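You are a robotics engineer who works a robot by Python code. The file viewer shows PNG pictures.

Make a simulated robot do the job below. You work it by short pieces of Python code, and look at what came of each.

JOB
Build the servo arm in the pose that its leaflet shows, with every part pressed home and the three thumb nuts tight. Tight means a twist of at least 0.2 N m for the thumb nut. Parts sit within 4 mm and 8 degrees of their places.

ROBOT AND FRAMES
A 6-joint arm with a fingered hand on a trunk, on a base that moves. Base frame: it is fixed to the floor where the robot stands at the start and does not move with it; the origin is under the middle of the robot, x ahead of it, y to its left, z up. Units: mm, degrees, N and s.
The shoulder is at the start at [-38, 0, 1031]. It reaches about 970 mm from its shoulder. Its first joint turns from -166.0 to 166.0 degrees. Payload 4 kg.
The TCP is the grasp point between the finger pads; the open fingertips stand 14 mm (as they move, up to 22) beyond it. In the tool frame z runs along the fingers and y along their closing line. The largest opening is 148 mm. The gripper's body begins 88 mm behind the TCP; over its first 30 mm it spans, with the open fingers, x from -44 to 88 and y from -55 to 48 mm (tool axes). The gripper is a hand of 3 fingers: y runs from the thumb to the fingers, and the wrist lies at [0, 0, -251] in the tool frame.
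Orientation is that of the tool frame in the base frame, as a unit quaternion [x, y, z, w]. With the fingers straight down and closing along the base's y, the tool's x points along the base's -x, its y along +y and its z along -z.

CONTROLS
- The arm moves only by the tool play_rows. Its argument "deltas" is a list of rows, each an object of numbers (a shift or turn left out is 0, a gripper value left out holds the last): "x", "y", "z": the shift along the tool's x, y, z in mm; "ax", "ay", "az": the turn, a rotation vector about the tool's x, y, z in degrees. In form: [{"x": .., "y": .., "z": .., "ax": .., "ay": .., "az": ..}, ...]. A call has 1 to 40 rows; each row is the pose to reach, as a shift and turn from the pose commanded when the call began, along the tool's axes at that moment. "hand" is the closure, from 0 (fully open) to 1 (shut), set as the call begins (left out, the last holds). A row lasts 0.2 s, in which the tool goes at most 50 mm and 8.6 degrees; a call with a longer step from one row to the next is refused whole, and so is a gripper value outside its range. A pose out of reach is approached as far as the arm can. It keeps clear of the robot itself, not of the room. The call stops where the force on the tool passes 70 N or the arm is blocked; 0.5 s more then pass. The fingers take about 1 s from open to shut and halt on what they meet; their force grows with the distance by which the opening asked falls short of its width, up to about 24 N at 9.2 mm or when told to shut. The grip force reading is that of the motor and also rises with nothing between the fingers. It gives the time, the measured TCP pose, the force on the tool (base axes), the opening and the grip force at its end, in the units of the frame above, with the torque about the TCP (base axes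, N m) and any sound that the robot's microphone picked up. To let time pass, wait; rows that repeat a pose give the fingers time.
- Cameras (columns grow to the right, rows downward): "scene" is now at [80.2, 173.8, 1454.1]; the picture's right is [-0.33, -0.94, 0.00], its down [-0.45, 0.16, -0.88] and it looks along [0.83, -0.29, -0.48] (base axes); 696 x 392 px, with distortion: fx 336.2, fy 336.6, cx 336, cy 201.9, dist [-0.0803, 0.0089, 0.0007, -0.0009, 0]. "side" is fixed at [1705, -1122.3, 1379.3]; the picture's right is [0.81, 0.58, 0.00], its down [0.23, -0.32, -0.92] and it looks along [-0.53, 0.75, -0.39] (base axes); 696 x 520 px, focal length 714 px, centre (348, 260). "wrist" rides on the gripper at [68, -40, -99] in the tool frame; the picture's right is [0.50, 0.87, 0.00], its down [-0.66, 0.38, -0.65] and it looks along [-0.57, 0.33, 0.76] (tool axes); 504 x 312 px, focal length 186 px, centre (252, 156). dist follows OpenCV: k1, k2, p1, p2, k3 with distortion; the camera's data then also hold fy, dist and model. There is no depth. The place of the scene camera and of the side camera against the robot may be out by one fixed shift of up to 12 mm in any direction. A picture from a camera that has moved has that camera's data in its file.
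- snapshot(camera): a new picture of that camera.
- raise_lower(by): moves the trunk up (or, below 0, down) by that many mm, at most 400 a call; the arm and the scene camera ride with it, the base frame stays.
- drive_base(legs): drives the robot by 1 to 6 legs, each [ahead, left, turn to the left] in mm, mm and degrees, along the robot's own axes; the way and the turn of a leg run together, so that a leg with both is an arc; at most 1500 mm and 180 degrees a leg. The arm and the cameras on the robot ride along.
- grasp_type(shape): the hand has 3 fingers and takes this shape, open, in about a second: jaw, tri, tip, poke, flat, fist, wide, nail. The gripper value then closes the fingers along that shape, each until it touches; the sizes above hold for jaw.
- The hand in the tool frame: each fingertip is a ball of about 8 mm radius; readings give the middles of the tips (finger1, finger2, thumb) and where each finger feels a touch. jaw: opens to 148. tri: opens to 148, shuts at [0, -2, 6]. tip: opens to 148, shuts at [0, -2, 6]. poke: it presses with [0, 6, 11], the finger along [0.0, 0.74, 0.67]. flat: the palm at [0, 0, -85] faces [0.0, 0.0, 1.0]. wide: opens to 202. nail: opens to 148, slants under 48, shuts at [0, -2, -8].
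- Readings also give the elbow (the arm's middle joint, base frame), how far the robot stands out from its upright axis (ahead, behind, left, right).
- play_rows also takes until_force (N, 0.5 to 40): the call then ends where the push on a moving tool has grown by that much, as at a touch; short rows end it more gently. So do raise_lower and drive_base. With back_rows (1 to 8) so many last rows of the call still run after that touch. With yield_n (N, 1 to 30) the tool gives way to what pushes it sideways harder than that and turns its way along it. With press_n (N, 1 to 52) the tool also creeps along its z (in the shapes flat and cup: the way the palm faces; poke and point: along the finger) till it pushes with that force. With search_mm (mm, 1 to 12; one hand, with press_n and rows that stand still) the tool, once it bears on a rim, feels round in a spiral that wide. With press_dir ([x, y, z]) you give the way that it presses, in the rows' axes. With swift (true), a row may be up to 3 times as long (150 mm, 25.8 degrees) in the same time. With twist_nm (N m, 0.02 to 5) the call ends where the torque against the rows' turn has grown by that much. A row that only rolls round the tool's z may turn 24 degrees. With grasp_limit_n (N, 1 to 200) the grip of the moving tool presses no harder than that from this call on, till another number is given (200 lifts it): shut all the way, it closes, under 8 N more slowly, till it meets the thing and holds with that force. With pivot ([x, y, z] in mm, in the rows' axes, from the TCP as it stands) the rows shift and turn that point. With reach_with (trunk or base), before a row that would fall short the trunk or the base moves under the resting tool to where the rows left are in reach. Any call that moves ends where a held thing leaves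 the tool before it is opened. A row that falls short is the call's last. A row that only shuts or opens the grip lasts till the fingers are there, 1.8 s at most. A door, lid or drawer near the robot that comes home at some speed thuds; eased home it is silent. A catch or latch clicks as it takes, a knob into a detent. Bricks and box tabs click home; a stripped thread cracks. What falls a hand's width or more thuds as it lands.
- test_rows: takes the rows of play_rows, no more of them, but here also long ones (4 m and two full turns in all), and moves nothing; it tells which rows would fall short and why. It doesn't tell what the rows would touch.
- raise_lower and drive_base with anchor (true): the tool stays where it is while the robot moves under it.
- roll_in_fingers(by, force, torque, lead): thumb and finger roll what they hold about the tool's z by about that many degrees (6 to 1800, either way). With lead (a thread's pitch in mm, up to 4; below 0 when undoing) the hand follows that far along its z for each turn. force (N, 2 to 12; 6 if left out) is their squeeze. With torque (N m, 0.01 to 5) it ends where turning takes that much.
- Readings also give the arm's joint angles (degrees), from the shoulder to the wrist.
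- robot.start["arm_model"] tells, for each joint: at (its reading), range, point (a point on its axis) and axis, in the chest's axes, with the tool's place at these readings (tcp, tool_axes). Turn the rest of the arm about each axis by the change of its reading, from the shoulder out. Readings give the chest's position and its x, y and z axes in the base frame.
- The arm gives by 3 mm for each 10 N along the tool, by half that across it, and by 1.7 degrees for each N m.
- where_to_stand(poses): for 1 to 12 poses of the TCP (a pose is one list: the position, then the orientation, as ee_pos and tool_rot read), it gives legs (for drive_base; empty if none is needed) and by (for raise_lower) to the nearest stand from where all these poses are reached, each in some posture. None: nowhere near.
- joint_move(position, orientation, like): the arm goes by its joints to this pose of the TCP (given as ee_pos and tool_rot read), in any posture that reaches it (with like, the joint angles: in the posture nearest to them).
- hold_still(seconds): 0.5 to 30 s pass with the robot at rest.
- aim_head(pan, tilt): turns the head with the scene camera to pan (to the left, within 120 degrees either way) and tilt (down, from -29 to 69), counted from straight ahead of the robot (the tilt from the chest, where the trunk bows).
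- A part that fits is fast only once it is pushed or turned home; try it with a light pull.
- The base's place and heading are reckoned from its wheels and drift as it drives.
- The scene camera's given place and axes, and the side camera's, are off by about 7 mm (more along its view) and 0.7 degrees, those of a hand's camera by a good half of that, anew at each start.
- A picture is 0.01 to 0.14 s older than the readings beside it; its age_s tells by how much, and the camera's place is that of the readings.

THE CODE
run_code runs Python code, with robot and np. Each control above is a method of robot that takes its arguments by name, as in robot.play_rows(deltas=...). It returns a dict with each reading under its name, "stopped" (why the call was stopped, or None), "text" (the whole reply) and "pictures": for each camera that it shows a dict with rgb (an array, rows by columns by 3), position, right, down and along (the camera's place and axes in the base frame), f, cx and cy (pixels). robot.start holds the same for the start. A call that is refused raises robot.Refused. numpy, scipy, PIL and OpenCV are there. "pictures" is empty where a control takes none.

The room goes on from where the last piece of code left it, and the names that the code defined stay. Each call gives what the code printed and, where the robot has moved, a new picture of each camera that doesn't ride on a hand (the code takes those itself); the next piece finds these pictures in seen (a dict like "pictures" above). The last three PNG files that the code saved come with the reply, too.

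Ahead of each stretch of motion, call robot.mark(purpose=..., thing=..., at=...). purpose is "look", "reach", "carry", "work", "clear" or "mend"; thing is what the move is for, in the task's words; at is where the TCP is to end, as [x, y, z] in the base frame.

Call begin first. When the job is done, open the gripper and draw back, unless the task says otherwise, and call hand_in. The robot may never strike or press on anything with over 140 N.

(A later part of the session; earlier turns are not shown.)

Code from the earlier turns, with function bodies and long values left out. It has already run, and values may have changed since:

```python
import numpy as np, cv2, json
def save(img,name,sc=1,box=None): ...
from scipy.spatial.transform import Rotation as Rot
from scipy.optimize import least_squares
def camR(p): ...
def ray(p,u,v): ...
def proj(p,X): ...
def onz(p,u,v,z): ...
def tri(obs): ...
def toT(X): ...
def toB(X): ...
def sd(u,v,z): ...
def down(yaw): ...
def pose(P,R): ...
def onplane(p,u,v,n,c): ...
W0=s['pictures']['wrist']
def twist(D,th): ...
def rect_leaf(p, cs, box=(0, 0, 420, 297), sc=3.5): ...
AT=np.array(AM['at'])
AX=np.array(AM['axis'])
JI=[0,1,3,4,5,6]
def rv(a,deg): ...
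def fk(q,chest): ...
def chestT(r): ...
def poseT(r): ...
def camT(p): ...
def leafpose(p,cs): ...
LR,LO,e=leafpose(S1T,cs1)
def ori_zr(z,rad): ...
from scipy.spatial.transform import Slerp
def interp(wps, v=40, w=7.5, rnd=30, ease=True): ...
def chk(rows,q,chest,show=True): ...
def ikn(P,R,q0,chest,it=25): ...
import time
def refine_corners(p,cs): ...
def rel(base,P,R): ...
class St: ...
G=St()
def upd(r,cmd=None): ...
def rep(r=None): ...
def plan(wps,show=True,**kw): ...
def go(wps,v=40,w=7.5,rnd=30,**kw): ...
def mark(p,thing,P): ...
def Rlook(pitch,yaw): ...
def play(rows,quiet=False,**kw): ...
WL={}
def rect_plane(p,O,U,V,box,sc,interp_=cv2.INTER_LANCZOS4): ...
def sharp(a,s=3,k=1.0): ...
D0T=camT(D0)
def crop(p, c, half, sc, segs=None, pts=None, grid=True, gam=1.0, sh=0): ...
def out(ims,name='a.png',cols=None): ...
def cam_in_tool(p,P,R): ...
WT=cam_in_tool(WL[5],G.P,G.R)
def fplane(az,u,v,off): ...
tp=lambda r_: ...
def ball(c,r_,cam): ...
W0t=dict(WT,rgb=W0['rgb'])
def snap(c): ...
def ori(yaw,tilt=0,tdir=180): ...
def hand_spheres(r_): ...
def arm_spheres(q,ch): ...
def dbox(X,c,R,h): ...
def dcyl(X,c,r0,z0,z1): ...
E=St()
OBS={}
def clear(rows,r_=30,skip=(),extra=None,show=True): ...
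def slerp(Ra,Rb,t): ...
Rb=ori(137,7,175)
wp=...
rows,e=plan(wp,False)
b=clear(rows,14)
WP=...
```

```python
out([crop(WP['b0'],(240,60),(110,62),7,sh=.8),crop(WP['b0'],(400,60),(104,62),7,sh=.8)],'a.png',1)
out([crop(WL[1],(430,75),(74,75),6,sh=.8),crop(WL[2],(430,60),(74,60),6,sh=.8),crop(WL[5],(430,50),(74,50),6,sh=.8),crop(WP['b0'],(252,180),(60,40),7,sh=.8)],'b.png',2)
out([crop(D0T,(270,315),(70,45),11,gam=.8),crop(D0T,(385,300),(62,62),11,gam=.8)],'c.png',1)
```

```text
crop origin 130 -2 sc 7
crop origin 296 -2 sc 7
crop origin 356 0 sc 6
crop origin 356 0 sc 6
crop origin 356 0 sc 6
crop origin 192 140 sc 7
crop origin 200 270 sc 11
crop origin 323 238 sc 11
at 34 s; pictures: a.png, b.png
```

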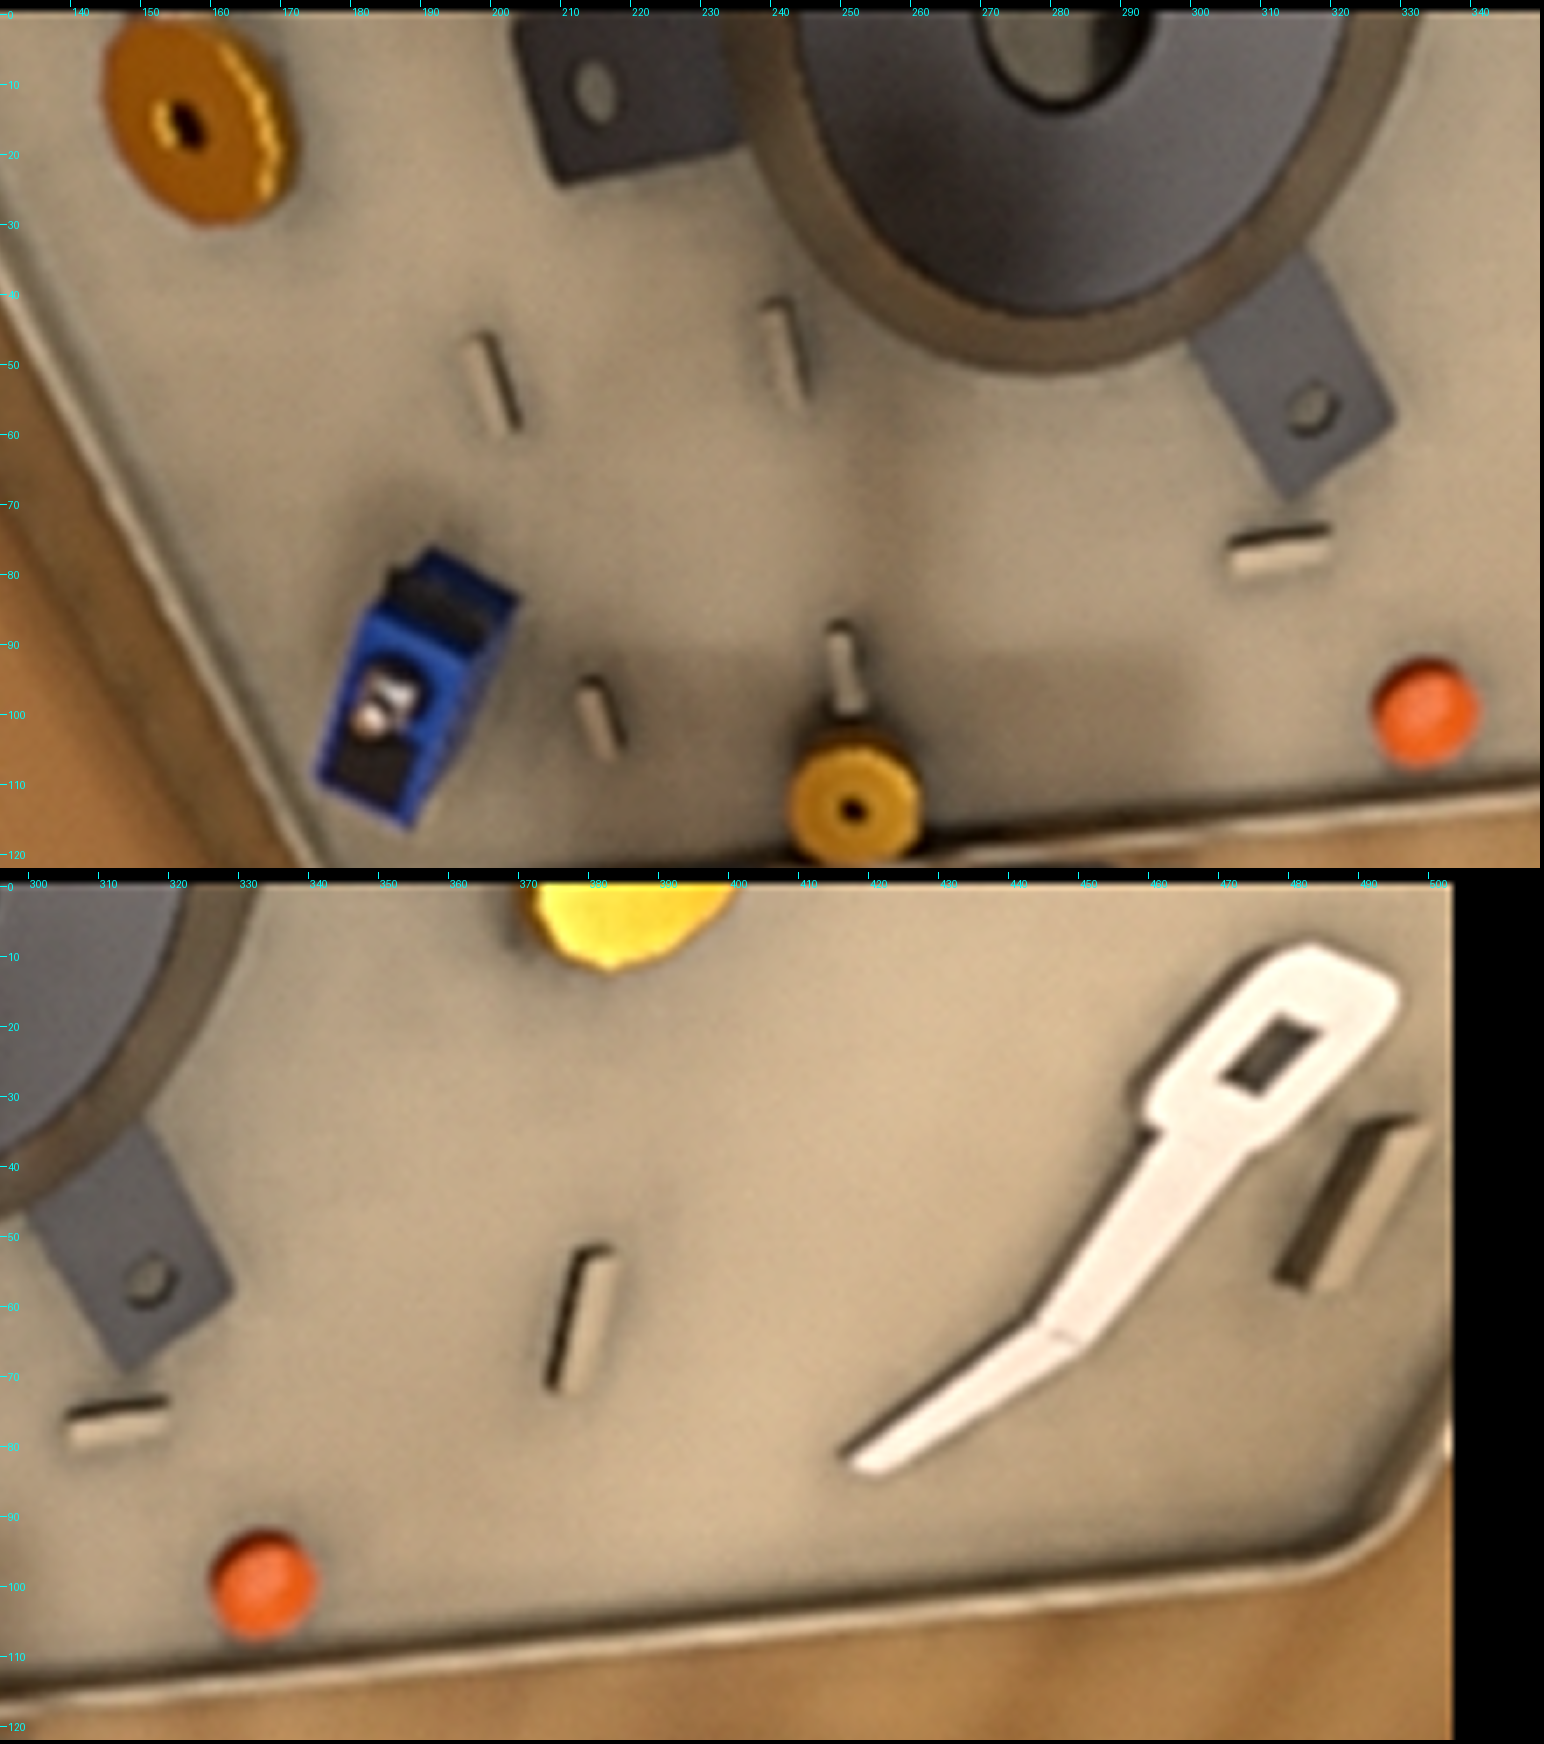

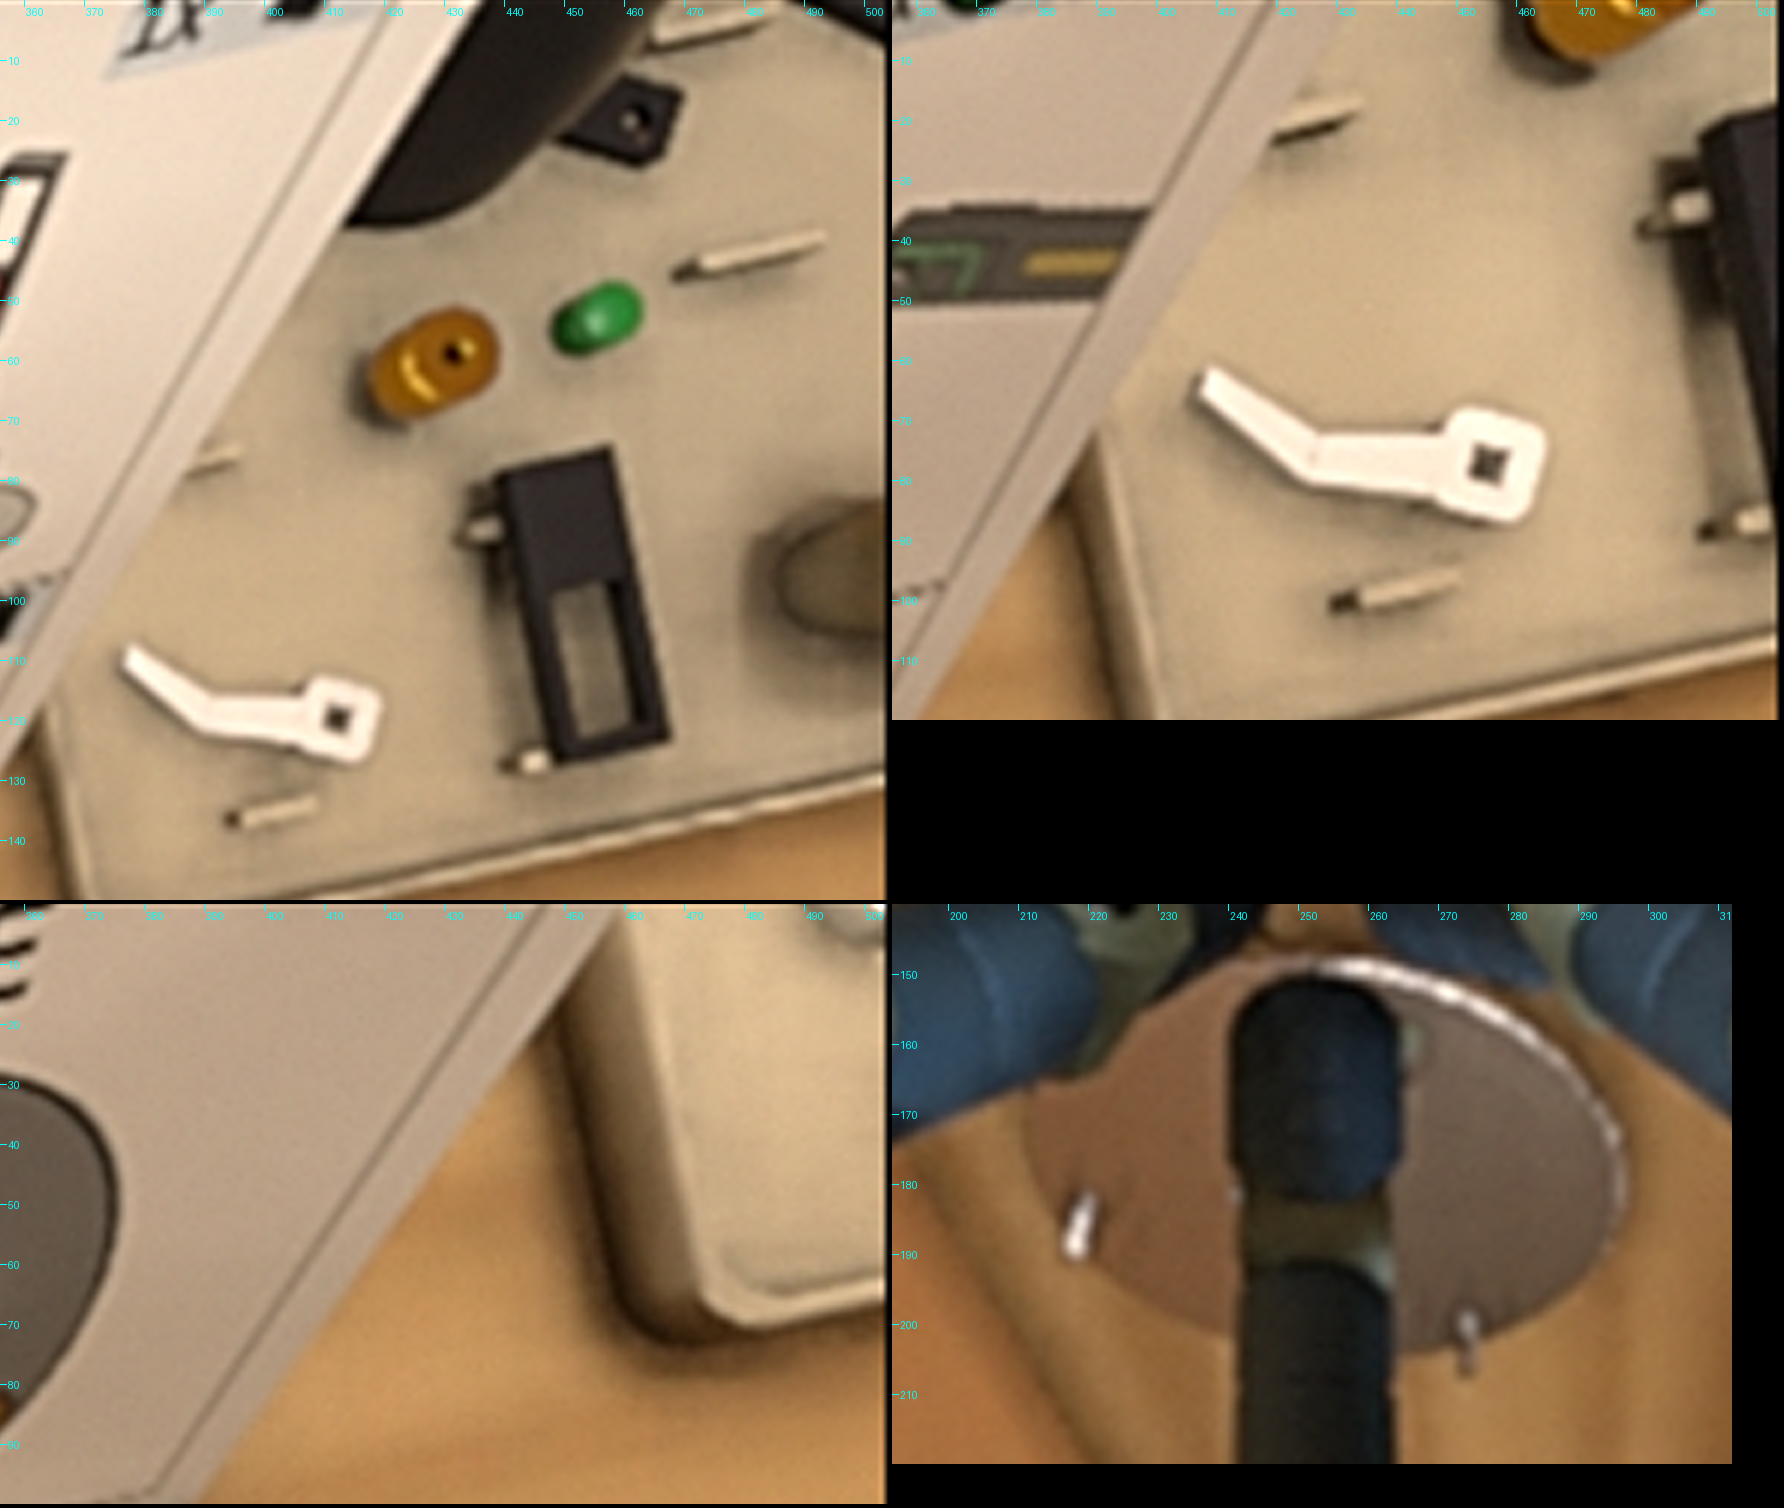

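View /workdir/runs/start0/c.png

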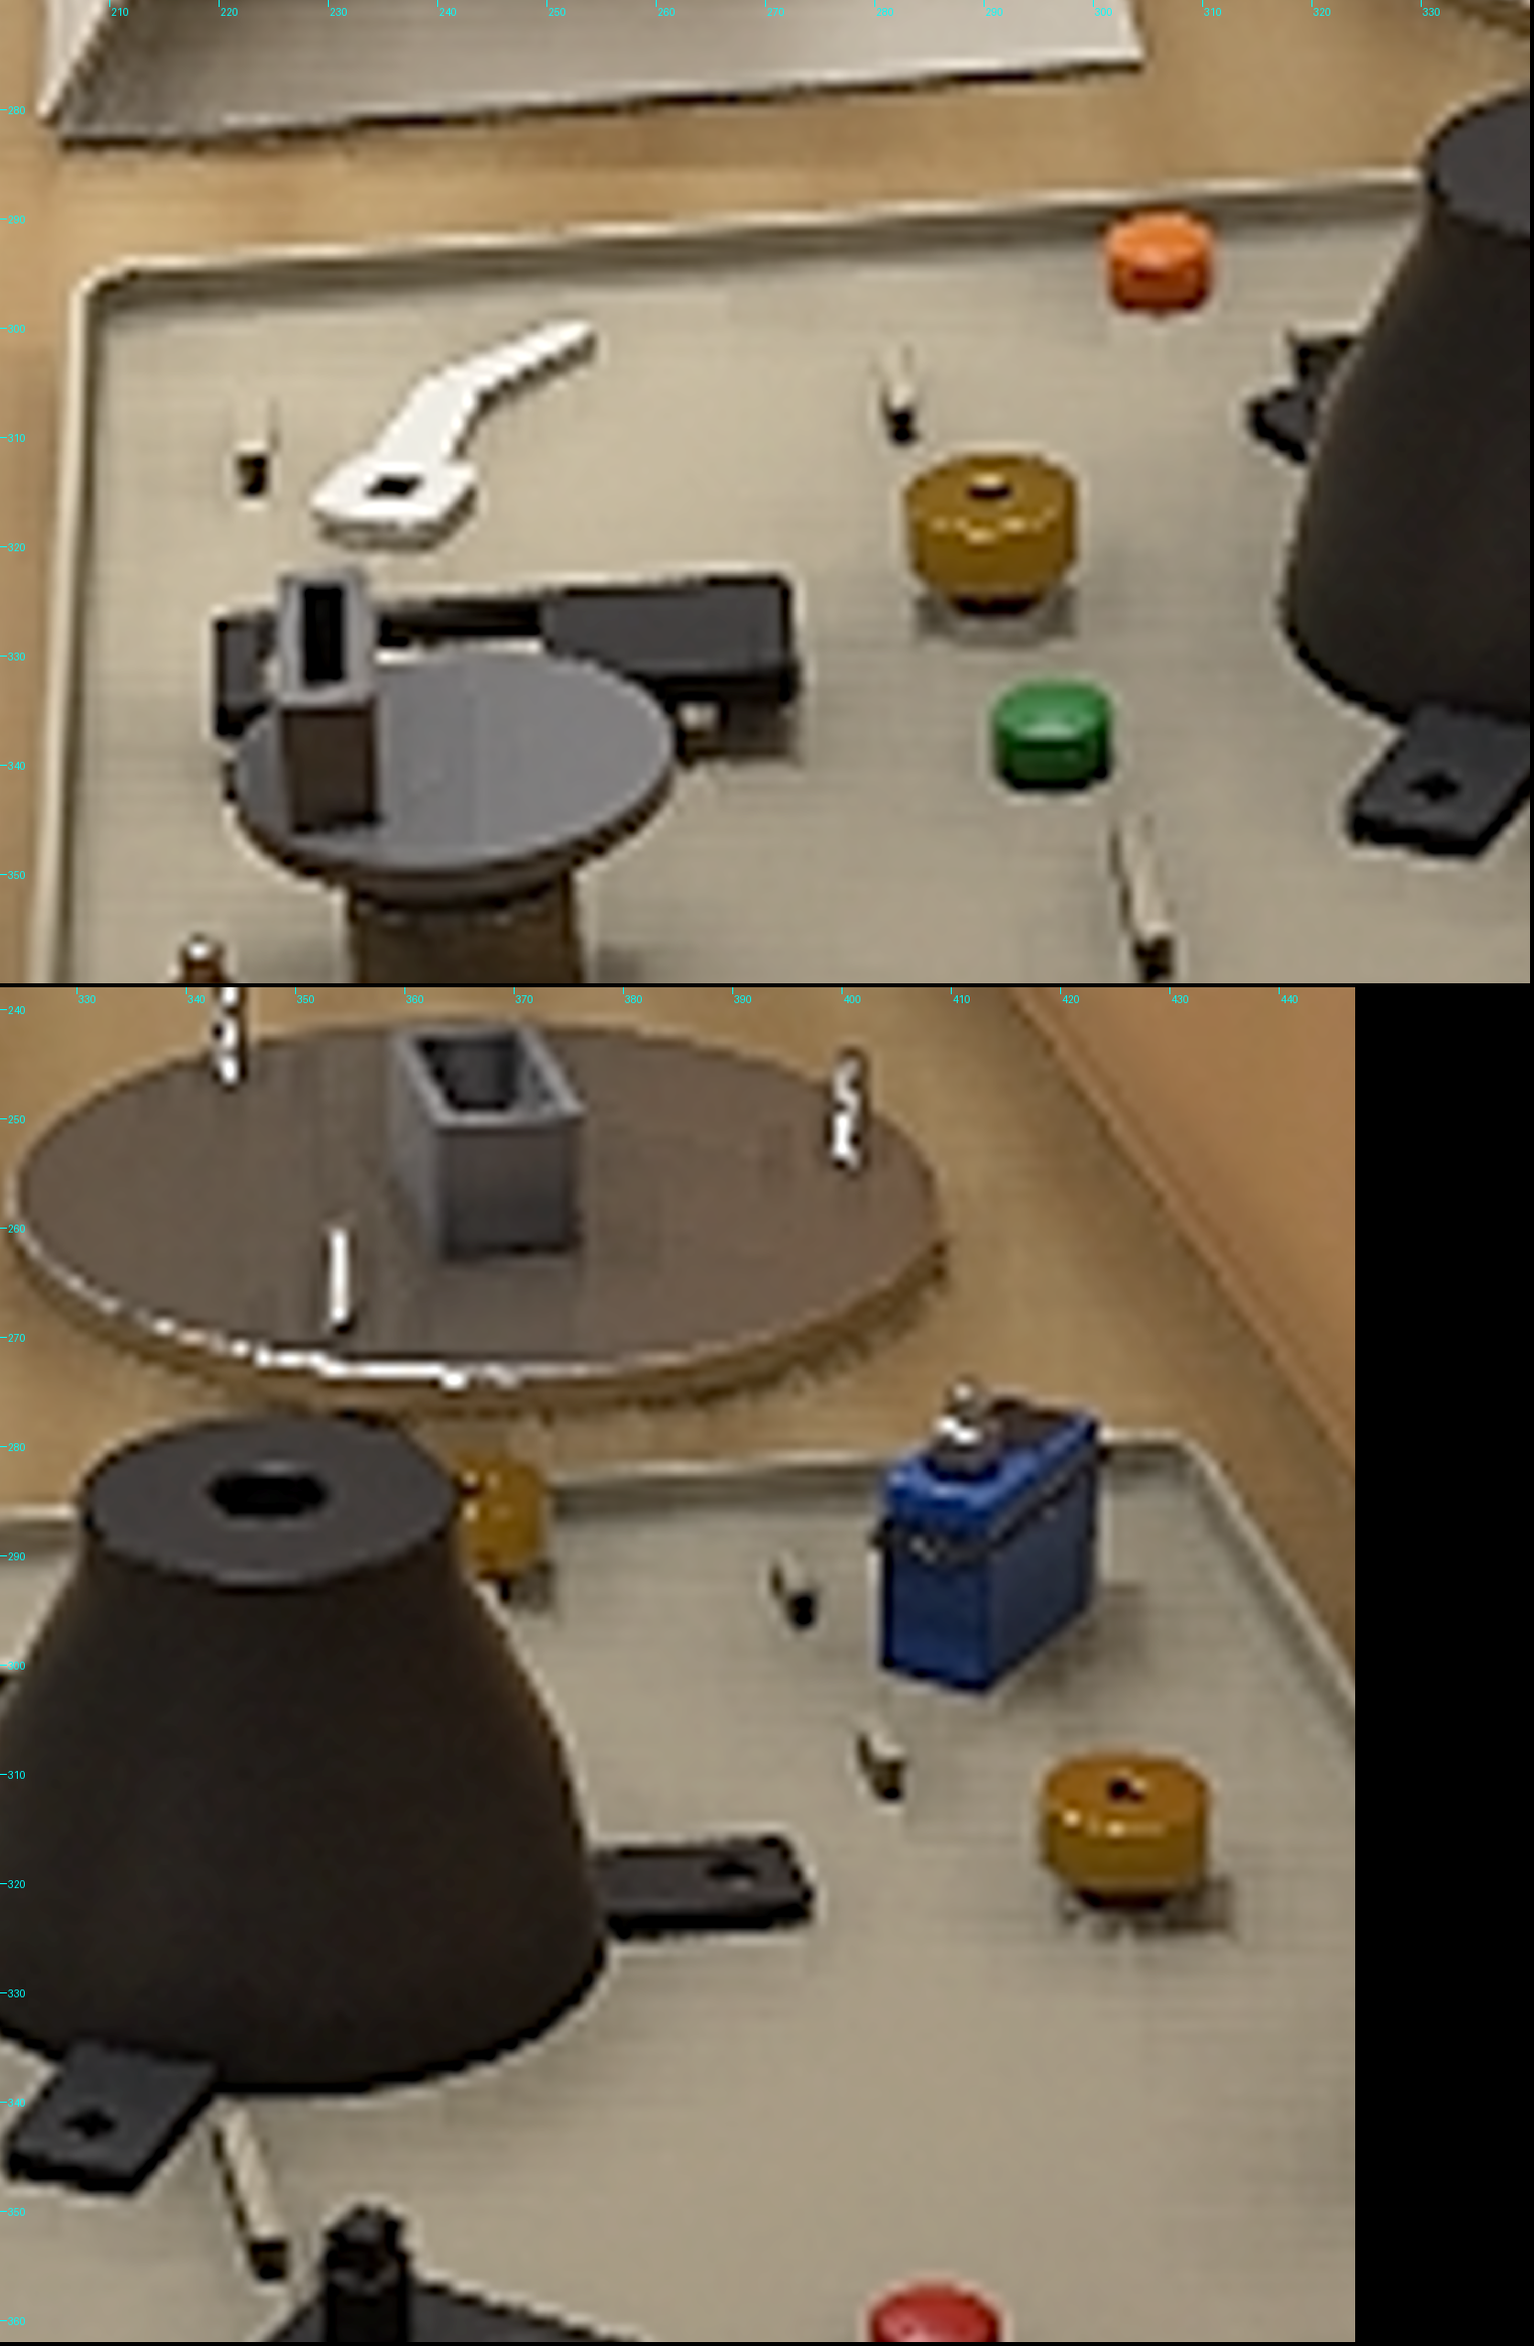

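```python
PIC={'b0':WP['b0'],'L1':WL[1],'L2':WL[2],'side':D0T}
OB=[]
def add(pic,org,sc,d,off=(0,0),sig=.4):
    for n,(X,Y) in d.items(): OB.append((pic,n,org[0]+(X-off[0])/sc,org[1]+(Y-off[1])/sc,sig))
add('b0',(130,-2),7,dict(nutB=(181,124),tabF=(594,92),tabL=(1311,408),nutA=(852,809),ocap=(1425,712),bb1=(433,546),bb2=(522,599),btfw=(314,779),btfr=(410,831),btnw=(367,608),s1=(484,335),s3=(592,682)))
add('b0',(296,-2),7,dict(wh=(1272,1054),wt=(865,1468),swn=(1400,1128),swf=(1330,1290),s5=(600,1256)),(0,872),.6)
add('L1',(356,0),6,dict(nutC=(457,351),gcap=(598,318),tabR=(637,119),wh=(338,718),wt=(127,655),brFL=(497,470),brFR=(611,444),brNR=(673,740),brNL=(558,766),swf=(243,817),swn=(318,803)))
add('L2',(356,0),6,dict(wh=(1488,465),wt=(1205,378),swf=(1357,598),swn=(1460,577),brFL=(1700,131)),(892,0))
add('b0',(192,140),7,dict(st0b=(1086,1196),st0t=(1076,1256),st1b=(1468,1314)),(892,904),.6)
add('side',(200,270),11,dict(wh=(398,489),wt=(590,332),swn=(254,457),s5=(905,410),ocap=(1167,263),nutC=(996,489),gcap=(1058,741),tabR=(1445,791),brFL=(792,579),brNL=(217,624),brFR=(803,678)))
add('side',(323,238),11,dict(nutA=(477,1490),nutB=(1132,1799),tabF=(737,1884),bb1=(990,1704),bb2=(886,1678),btfw=(1104,1427),btnw=(994,1520),s1=(894,1772),s3=(807,1601),st0b=(852,1174),st0t=(856,1060),st1b=(232,1090)),(0,994))
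CAL=St();CAL.w=np.zeros(6);CAL.s=np.zeros(6)
def adj(p,x):
    # offset in the camera's own axes: mm, degrees
    q=dict(p);Rc=camR(p);U,_,Vt=np.linalg.svd(Rc);Rc=U@Vt
    q['position']=p['position']+Rc@x[:3];Rn=Rc@cv2.Rodrigues(np.radians(x[3:6]))[0]
    q['right'],q['down'],q['along']=Rn.T;return q
def BA(groups=(),show=True):
    names=sorted({n for _,n,*_ in OB if sum(o[1]==n for o in OB)>1 or any(n in g for g in groups)});ws=[k for k in PIC if k!='side']
    X0=[]
    for n in names:
        ob=[(PIC[o[0]],o[2],o[3]) for o in OB if o[1]==n];X0.append(tri(ob)[0] if len(ob)>1 else onz(*ob[0],830))
    ix={n:i for i,n in enumerate(names)};nw=len(ws)
    def un(x): return x[:6],x[6:12],x[12:12+6*nw].reshape(-1,6),x[12+6*nw:].reshape(-1,3)
    def res(x,det=False):
        w,s_,pw,X=un(x);cams={k:adj(PIC[k],w+pw[i]) for i,k in enumerate(ws)};cams['side']=adj(PIC['side'],s_)
        o=[];D=[]
        for k in cams:
            oo=[b for b in OB if b[0]==k and b[1] in ix]
            if not oo: continue
            e=proj(cams[k],X[[ix[b[1]] for b in oo]])-np.array([b[2:4] for b in oo]);o.append((e/np.array([b[4] for b in oo])[:,None]).ravel())
            if det:D+=[(k,b[1],ee.round(1)) for b,ee in zip(oo,e) if np.abs(ee).max()>.7]
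        if det:return D
        o+=[w/[2.5,2.5,2.5,.4,.4,.4],s_/[12,12,15,1,1,1],(pw/[.5,.5,.5,.12,.12,.12]).ravel()]
        for g in groups:
            z=X[[ix[n] for n in g if n in ix],2];o.append((z-z.mean())/.3)
        return np.concatenate(o)
    f=least_squares(res,np.r_[CAL.w,CAL.s,np.zeros(6*nw),np.ravel(X0)],loss='soft_l1',f_scale=1.5)
    w,s_,pw,X=un(f.x);CAL.w=w;CAL.s=s_;sg=np.sqrt(np.diag(np.linalg.pinv(f.jac.T@f.jac)))
    print('w',w,'+-',sg[:6]);print('s',s_,'+-',sg[6:12]);print('big',res(f.x,True))
    PTS={n:X[i] for n,i in ix.items()}
    if show:print({n:list(v.round(1).tolist()) for n,v in PTS.items()})
    return PTS
GR=[('nutA','nutB','nutC'),('tabF','tabL','tabR'),('s1','s3','s5','swn','swf'),('wh','wt'),('bb1','bb2'),('btfw','btfr','btnw'),('brFL','brFR','brNR','brNL'),('ocap','gcap'),('st0b','st1b')]
PTS=BA(GR)
```

```text
w [-1.87 -0.67 -0.97  0.5   0.23 -0.2 ] +- [2.25 1.85 2.42 0.3  0.26 0.3 ]
s [-13.    10.66  -0.44  -0.18   0.6    0.7 ] +- [7.81 6.37 9.58 0.28 0.35 0.2 ]
big [('b0', 'swn', array([ 2.1, -0.2])), ('side', 's1', array([-1. ,  0.2]))]
{'bb1': [709.0, -903.8, 802.3], 'bb2': [695.1, -890.9, 802.2], 'brFL': [453.5, -950.4, 813.0], 'brFR': [453.0, -982.8, 813.2], 'brNL': [369.3, -947.9, 813.1], 'brNR': [368.9, -980.3, 813.1], 'btfr': [720.8, -861.3, 835.8], 'btfw': [735.1, -875.0, 835.9], 'btnw': [708.4, -904.1, 835.8], 'gcap': [489.0, -995.7, 806.4], 'nutA': [636.1, -844.2, 820.0], 'nutB': [711.9, -973.5, 820.0], 'nutC': [486.5, -940.9, 820.0], 'ocap': [525.5, -840.0, 806.5], 's1': [682.2, -936.3, 808.4], 's3': [685.0, -874.2, 808.4], 's5': [478.1, -888.1, 808.4], 'st0b': [740.6, -692.7, 806.5], 'st0t': [740.9, -689.8, 827.8], 'st1b': [634.8, -627.9, 806.5], 'swf': [376.5, -863.4, 808.4], 'swn': [376.1, -884.6, 808.5], 'tabF':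 [651.8, -963.3, 805.7], 'tabL': [546.1, -897.4, 805.7], 'tabR': [541.7, -1020.5, 805.7], 'wh': [397.3, -897.8, 807.1], 'wt': [430.0, -844.8, 806.7]}
at 34 s; pictures: none, as the robot has not moved
```

```python
E.zt=802
OBS['cone']=lambda X:np.minimum(dcyl(X,np.array([580,-960.]),52,800,840),dcyl(X,np.array([580,-960.]),38,800,882))
OBS['turntable']=lambda X:dcyl(X,np.array([400,-1055.]),32,800,875)
def hv(r_): return float(np.clip(1-(2*r_-16)/148,0,1))
def wsnap(name):
    PIC[name]=snap('wrist');return adj(PIC[name],CAL.w)
def ssnap(): return adj(snap('side'),CAL.s)
def W(name): return adj(PIC[name],CAL.w)
def boxsegs(c,R,h):
    c=np.array(c,float);s_=[(-1,-1),(1,-1),(1,1),(-1,1),(-1,-1)]
    top=np.array([c+R@[a*h[0],b*h[1],h[2]] for a,b in s_]);bot=np.array([c+R@[a*h[0],b*h[1],-h[2]] for a,b in s_])
    return [top,bot]+[np.array([top[i],bot[i]]) for i in range(4)]
def circ(c,R,r_,n=32):
    t=np.linspace(0,2*np.pi,n+1)[:,None];return np.array(c,float)+r_*(np.cos(t)*R[:,0]+np.sin(t)*R[:,1])
def Rz(a): return rv([0,0,1],a)
cb=np.array([714.6,-882.7,835.8]);yb=227.5
Rb=down(yb-90);Pg=cb+6*Rb[:,1]+[0,0,1]
wp=[(Pg+[-15,0,62],Rb),(Pg+[0,0,40],Rb)]
rows,e=plan(wp,False,v=35);b=clear(rows,34)
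play(rows,hand=hv(34));print(G.r['fingertips'])
p=wsnap('b1')
out([crop(p,(252,110),(130,90),5.5,boxsegs(cb-[0,0,17],Rz(yb),(20,10,17)),pts=[PTS[k] for k in('nutA','s1','s3')],sh=.8)])
```

```text
n 5 maxerr 0.02 qmin [   6.   45.   33.    0.   46. -146.] qmax [   7.   73.   79.    1.   70. -144.] end [   6.   73.   33.    0.   70. -144.] maxstep [ 1.  9. 16.  0.  8.  1.]
{'wall': (40.8, 4, 25), 'cone': (47.4, 1, 9)}
t=35.0 P=[ 708.4 -878.8  876.9] err=[-1.8 -0.1  0.1] [ 0.2  0.2 -0. ] F=[-0.2 -0.5  0.5] Tq=[-0.01 -0.02 -0.04] open=51.1 gf=0.1 q=[   6.   72.   34.    1.   69. -144.] | joints allow a turn about the tool's z of: [310.0, -20.0]
[[28.8, 16.7, 5.9], [-28.8, 16.8, 6.0], [-0.1, -34.4, 6.2]]
crop origin 122 20 sc 5.5
at 35 s; pictures: scene, side, a.png
```

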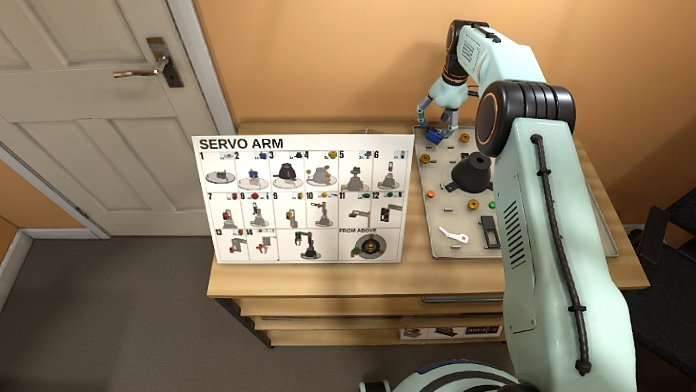

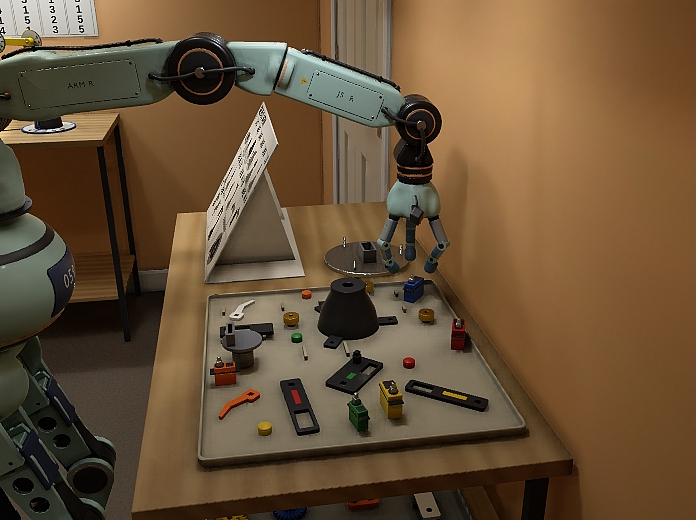

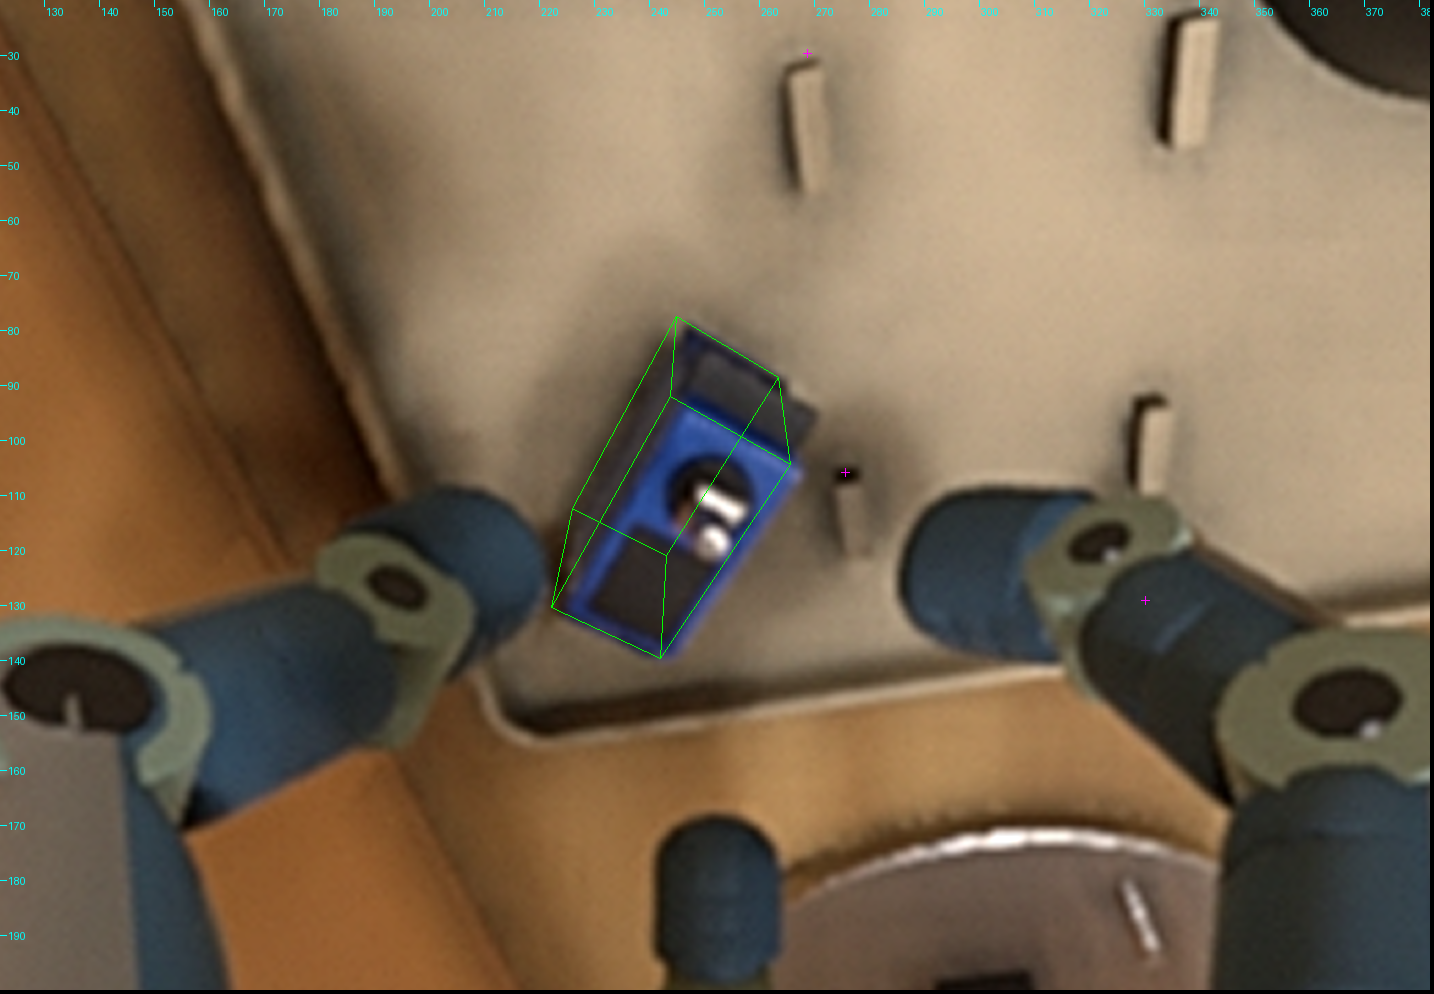

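```python
def wsnap(name,wait=.3):
    time.sleep(wait);PIC[name]=snap('wrist');return adj(PIC[name],CAL.w)
old=PIC['b1'];p=wsnap('b1',0);print(old['P'],PIC['b1']['P'],G.cmd[0])
out([crop(p,(262,95),(50,70),8,sh=.8),crop(p,(290,210),(60,50),8,sh=.8)])
```

```text
[ 708.38 -878.77  876.9 ] [ 708.38 -878.77  876.9 ] [ 710.18 -878.65  876.8 ]
crop origin 212 25 sc 8
crop origin 230 160 sc 8
at 35 s; pictures: a.png
```

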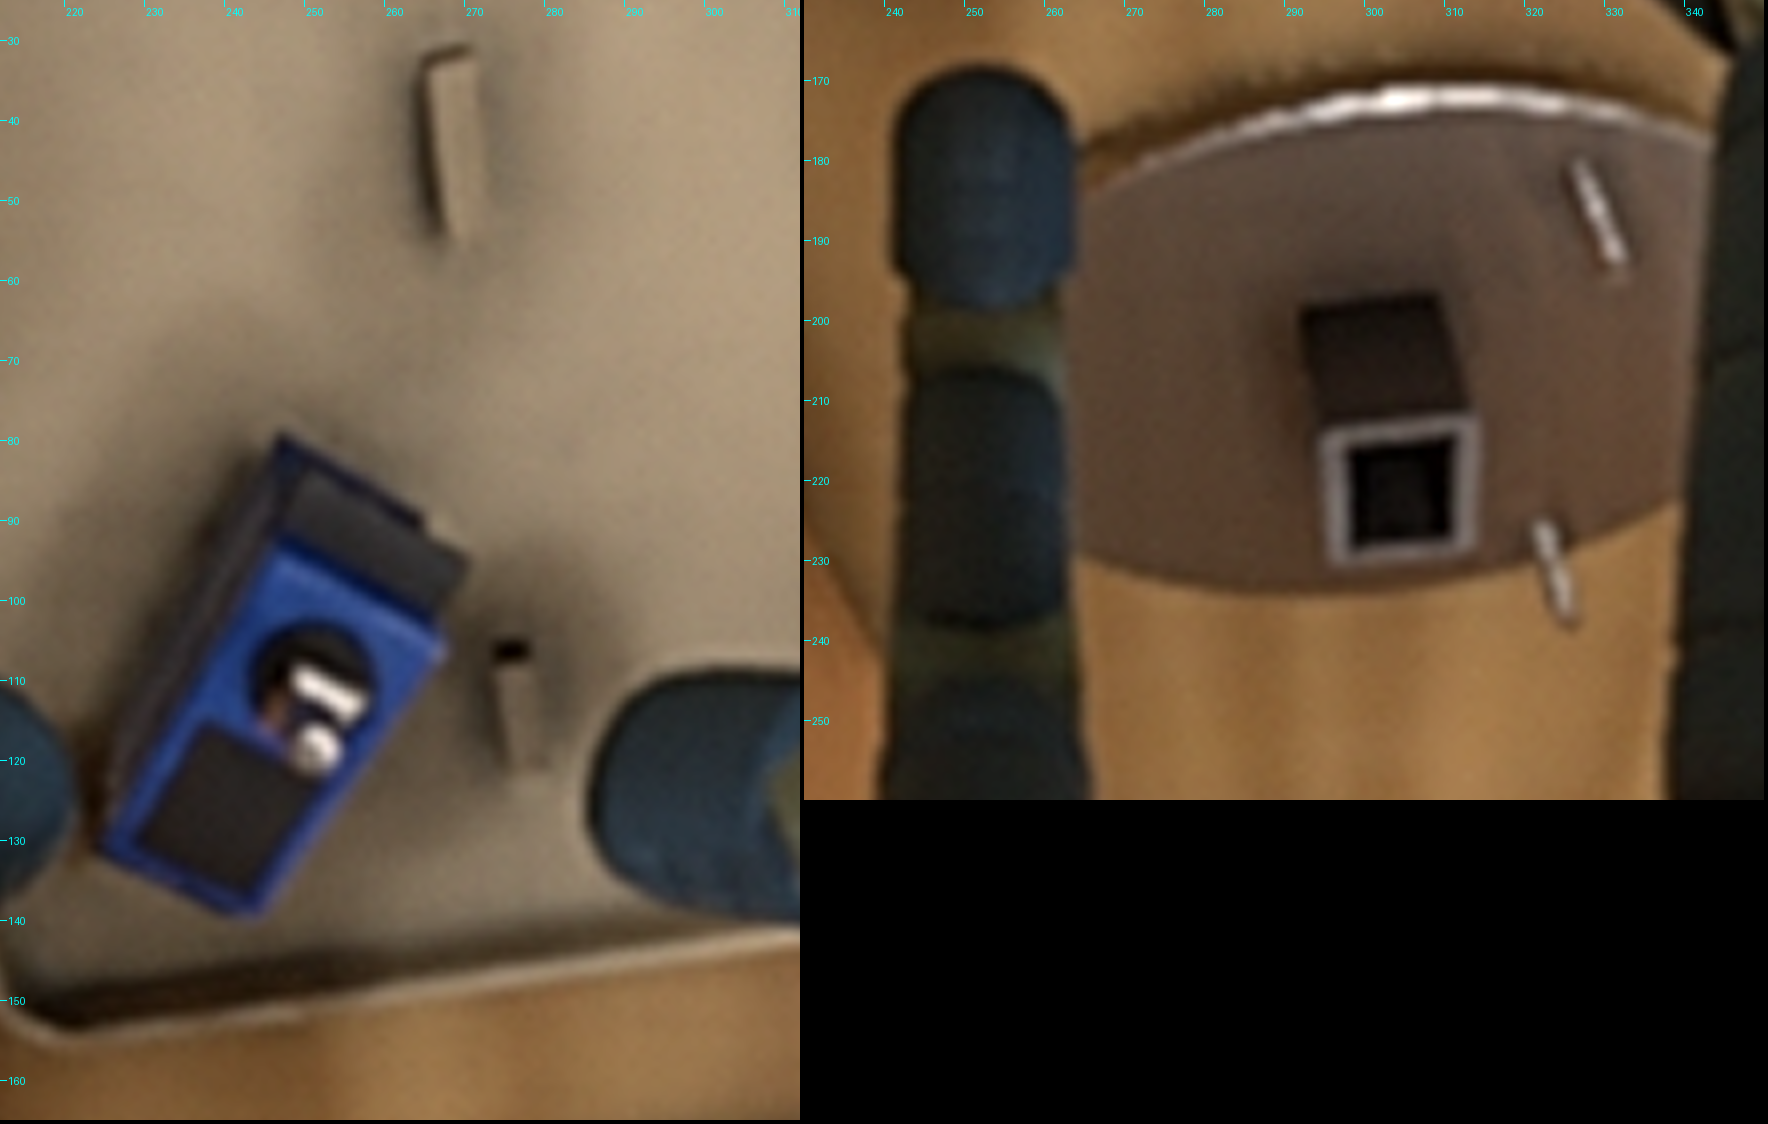

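```python
add('b1',(230,160),8,dict(knw=(1318,429),knr=(1480,412),kfr=(1474,550),kfw=(1329,568),kbw=(1298,308),kbr=(1437,293),st2b=(1578,162),st2t=(1620,270),st1b=(1543,523),st1t=(1572,624)),(804,0))
add('side',(323,238),11,dict(knr=(441,1132),knw=(585,1125),kfw=(530,1032),kfr=(392,1038),kbr=(443,1266),kbw=(582,1260),st2b=(342,1342),st2t=(341,1238),btnr=(889,1492)),(0,994))
add('b1',(212,25),8,dict(btnw=(270,542),btnr=(450,640),btfr=(257,921),btfw=(96,850),bb1=(281,428),s1=(449,60),s3=(513,665)))
OB[:]=[o for o in OB if not(o[0]=='b0' and o[1]=='swn')]
GR=[('nutA','nutB','nutC'),('tabF','tabL','tabR'),('s1','s3','s5','swn','swf'),('wh','wt'),('bb1','bb2'),('btfw','btfr','btnw','btnr'),('brFL','brFR','brNR','brNL'),('ocap','gcap'),('st0b','st1b','st2b','kbw','kbr'),('st0t','st1t','st2t'),('knw','knr','kfr','kfw')]
PTS=BA(GR)
def upd(r,cmd=None):
    G.r=r;G.q=np.array(r['joint angles']);G.ch=chestT(r);G.P,G.R=poseT(r);G.F=toT(r['wrist_force']);G.Tq=toT(r['torque'])
    if cmd is not None and not r['stopped']:
        G.err=(G.P-cmd[0],np.degrees(Rot.from_matrix(G.R@cmd[1].T).as_rotvec()))
        G.cmd=(cmd[0]+.5*G.err[0],slerp(cmd[1],G.R,.5)) if np.linalg.norm(G.F)<1.8 else cmd
    else: G.cmd=(G.P.copy(),G.R.copy());G.err=(np.zeros(3),np.zeros(3))
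def rep(r=None):
    r=r or G.r
    known=('time_s','ee_pos','tool_rot','wrist_force','torque','opening','grip_force','shape','fingertips','joint angles','elbow','trunk travel','robot x','stands out','chest','head pan','stops so far','joints allow')
    ex=[l for l in r['text'].split('\n') if not l.startswith(known)]
    print(f"t={r['time_s']} P={G.P.round(1)} err={G.err[0].round(1)} {G.err[1].round(1)} F={G.F.round(1)} Tq={G.Tq.round(2)} open={r['opening']} gf={r['grip_force']} q={G.q[JI].round()}",*ex,sep=' | ')
G.cmd=(G.cmd[0]+np.array([-1.5,.3,.5]),G.cmd[1])
```

```text
w [-1.69 -0.81 -1.81  0.2   0.46 -0.36] +- [2.05 1.8  2.56 0.21 0.23 0.28]
s [-11.77   9.01   2.58  -0.19   0.46   0.44] +- [6.96 5.32 7.54 0.23 0.32 0.18]
big [('b0', 's1', array([-1.3,  0.8])), ('b0', 's3', array([-0.3,  0.9])), ('b0', 'st1b', array([ 0.4, -0.8]))]
{'bb1': [706.5, -903.3, 804.8], 'bb2': [693.4, -890.1, 804.7], 'brFL': [452.8, -950.8, 814.6], 'brFR': [452.4, -983.2, 814.9], 'brNL': [368.7, -949.0, 814.7], 'brNR': [368.3, -981.6, 814.7], 'btfr': [718.3, -860.8, 838.0], 'btfw': [733.2, -874.0, 838.0], 'btnr': [691.4, -890.3, 838.0], 'btnw': [706.6, -903.6, 837.9], 'gcap': [488.4, -995.8, 808.1], 'kbr': [654.1, -720.6, 808.7], 'kbw': [679.5, -721.7, 808.7], 'kfr': [653.7, -674.7, 835.1], 'kfw': [680.8, -674.0, 835.0], 'knr': [653.1, -722.4, 835.1], 'knw': [680.1, -722.9, 835.0], 'nutA': [634.5, -843.6, 821.8], 'nutB': [710.6, -972.0, 821.8], 'nutC': [485.7, -940.9, 821.8], 'ocap': [524.3, -840.0, 808.1], 's1': [682.4, -934.6, 809.8], 's3': [684.1, -872.1, 809.9], 's5': [477.3, -888.2, 809.8], 'st0b': [738.1, -692.0, 808.7], 'st0t': [739.0, -687.3, 828.8], 'st1b': [631.9, -629.9, 808.7], 'st1t': [631.4, -625.7, 828.8], 'st2b': [630.1, -751.7, 808.7], 'st2t': [629.8, -749.0, 828.8], 'swf':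 [375.8, -864.3, 809.9], 'swn': [374.9, -886.1, 809.9], 'tabF': [650.8, -962.1, 807.6], 'tabL': [545.4, -897.3, 807.5], 'tabR': [541.0, -1019.9, 807.5], 'wh': [396.8, -898.5, 808.5], 'wt': [429.0, -845.3, 808.1]}
at 35 s; pictures: none, as the robot has not moved
```

```python
cb=np.array([712.4,-882.2,838.]);yb=227.8
Rb=down(yb-90);Pg=cb+6*Rb[:,1]+[0,0,1]
go([(Pg,Rb)],v=20)
def grip(h,n=1,**kw):
    r=play([G.cmd]*n,hand=h,**kw);print('  tips',r['fingertips']);return r
grip(1,grasp_limit_n=15)
p=wsnap('b2')
out([crop(p,(252,140),(90,70),7,boxsegs(cb-[0,0,17],Rz(yb),(20,10,17)),sh=.8),crop(ssnap(),cb,35,10,boxsegs(cb-[0,0,17],Rz(yb),(20,10,17)))])
```

```text
t=36.0 P=[ 706.9 -877.4  837.9] err=[-1.   0.8 -1.1] [ 0.2  0.1 -0.3] F=[0.4 0.4 0.5] Tq=[ 0.01 -0.    0.  ] open=51.1 gf=0.1 q=[   6.   76.   34.    1.   67. -144.]
t=37.5 P=[ 706.9 -877.4  838.1] err=[-0.5  0.4 -0.4] [-0.   0.1  0.3] F=[ 0.6  0.7 -0.1] Tq=[ 0.01 -0.    0.04] open=26.1 gf=13.4 q=[   6.   75.   34.    1.   66. -145.] | mean force: [0.24, 0.0, 0.14] | touch: [[15.7, 2.8, 5.8], [-16.7, 3.0, 5.8], [-0.3, -16.8, 5.9]]
  tips [[15.8, 10.1, 6.4], [-17.0, 10.0, 6.3], [-0.4, -24.1, 5.7]]
crop origin 162 70 sc 7
crop origin 378 245 sc 10
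at 37 s; pictures: scene, side, a.png
```

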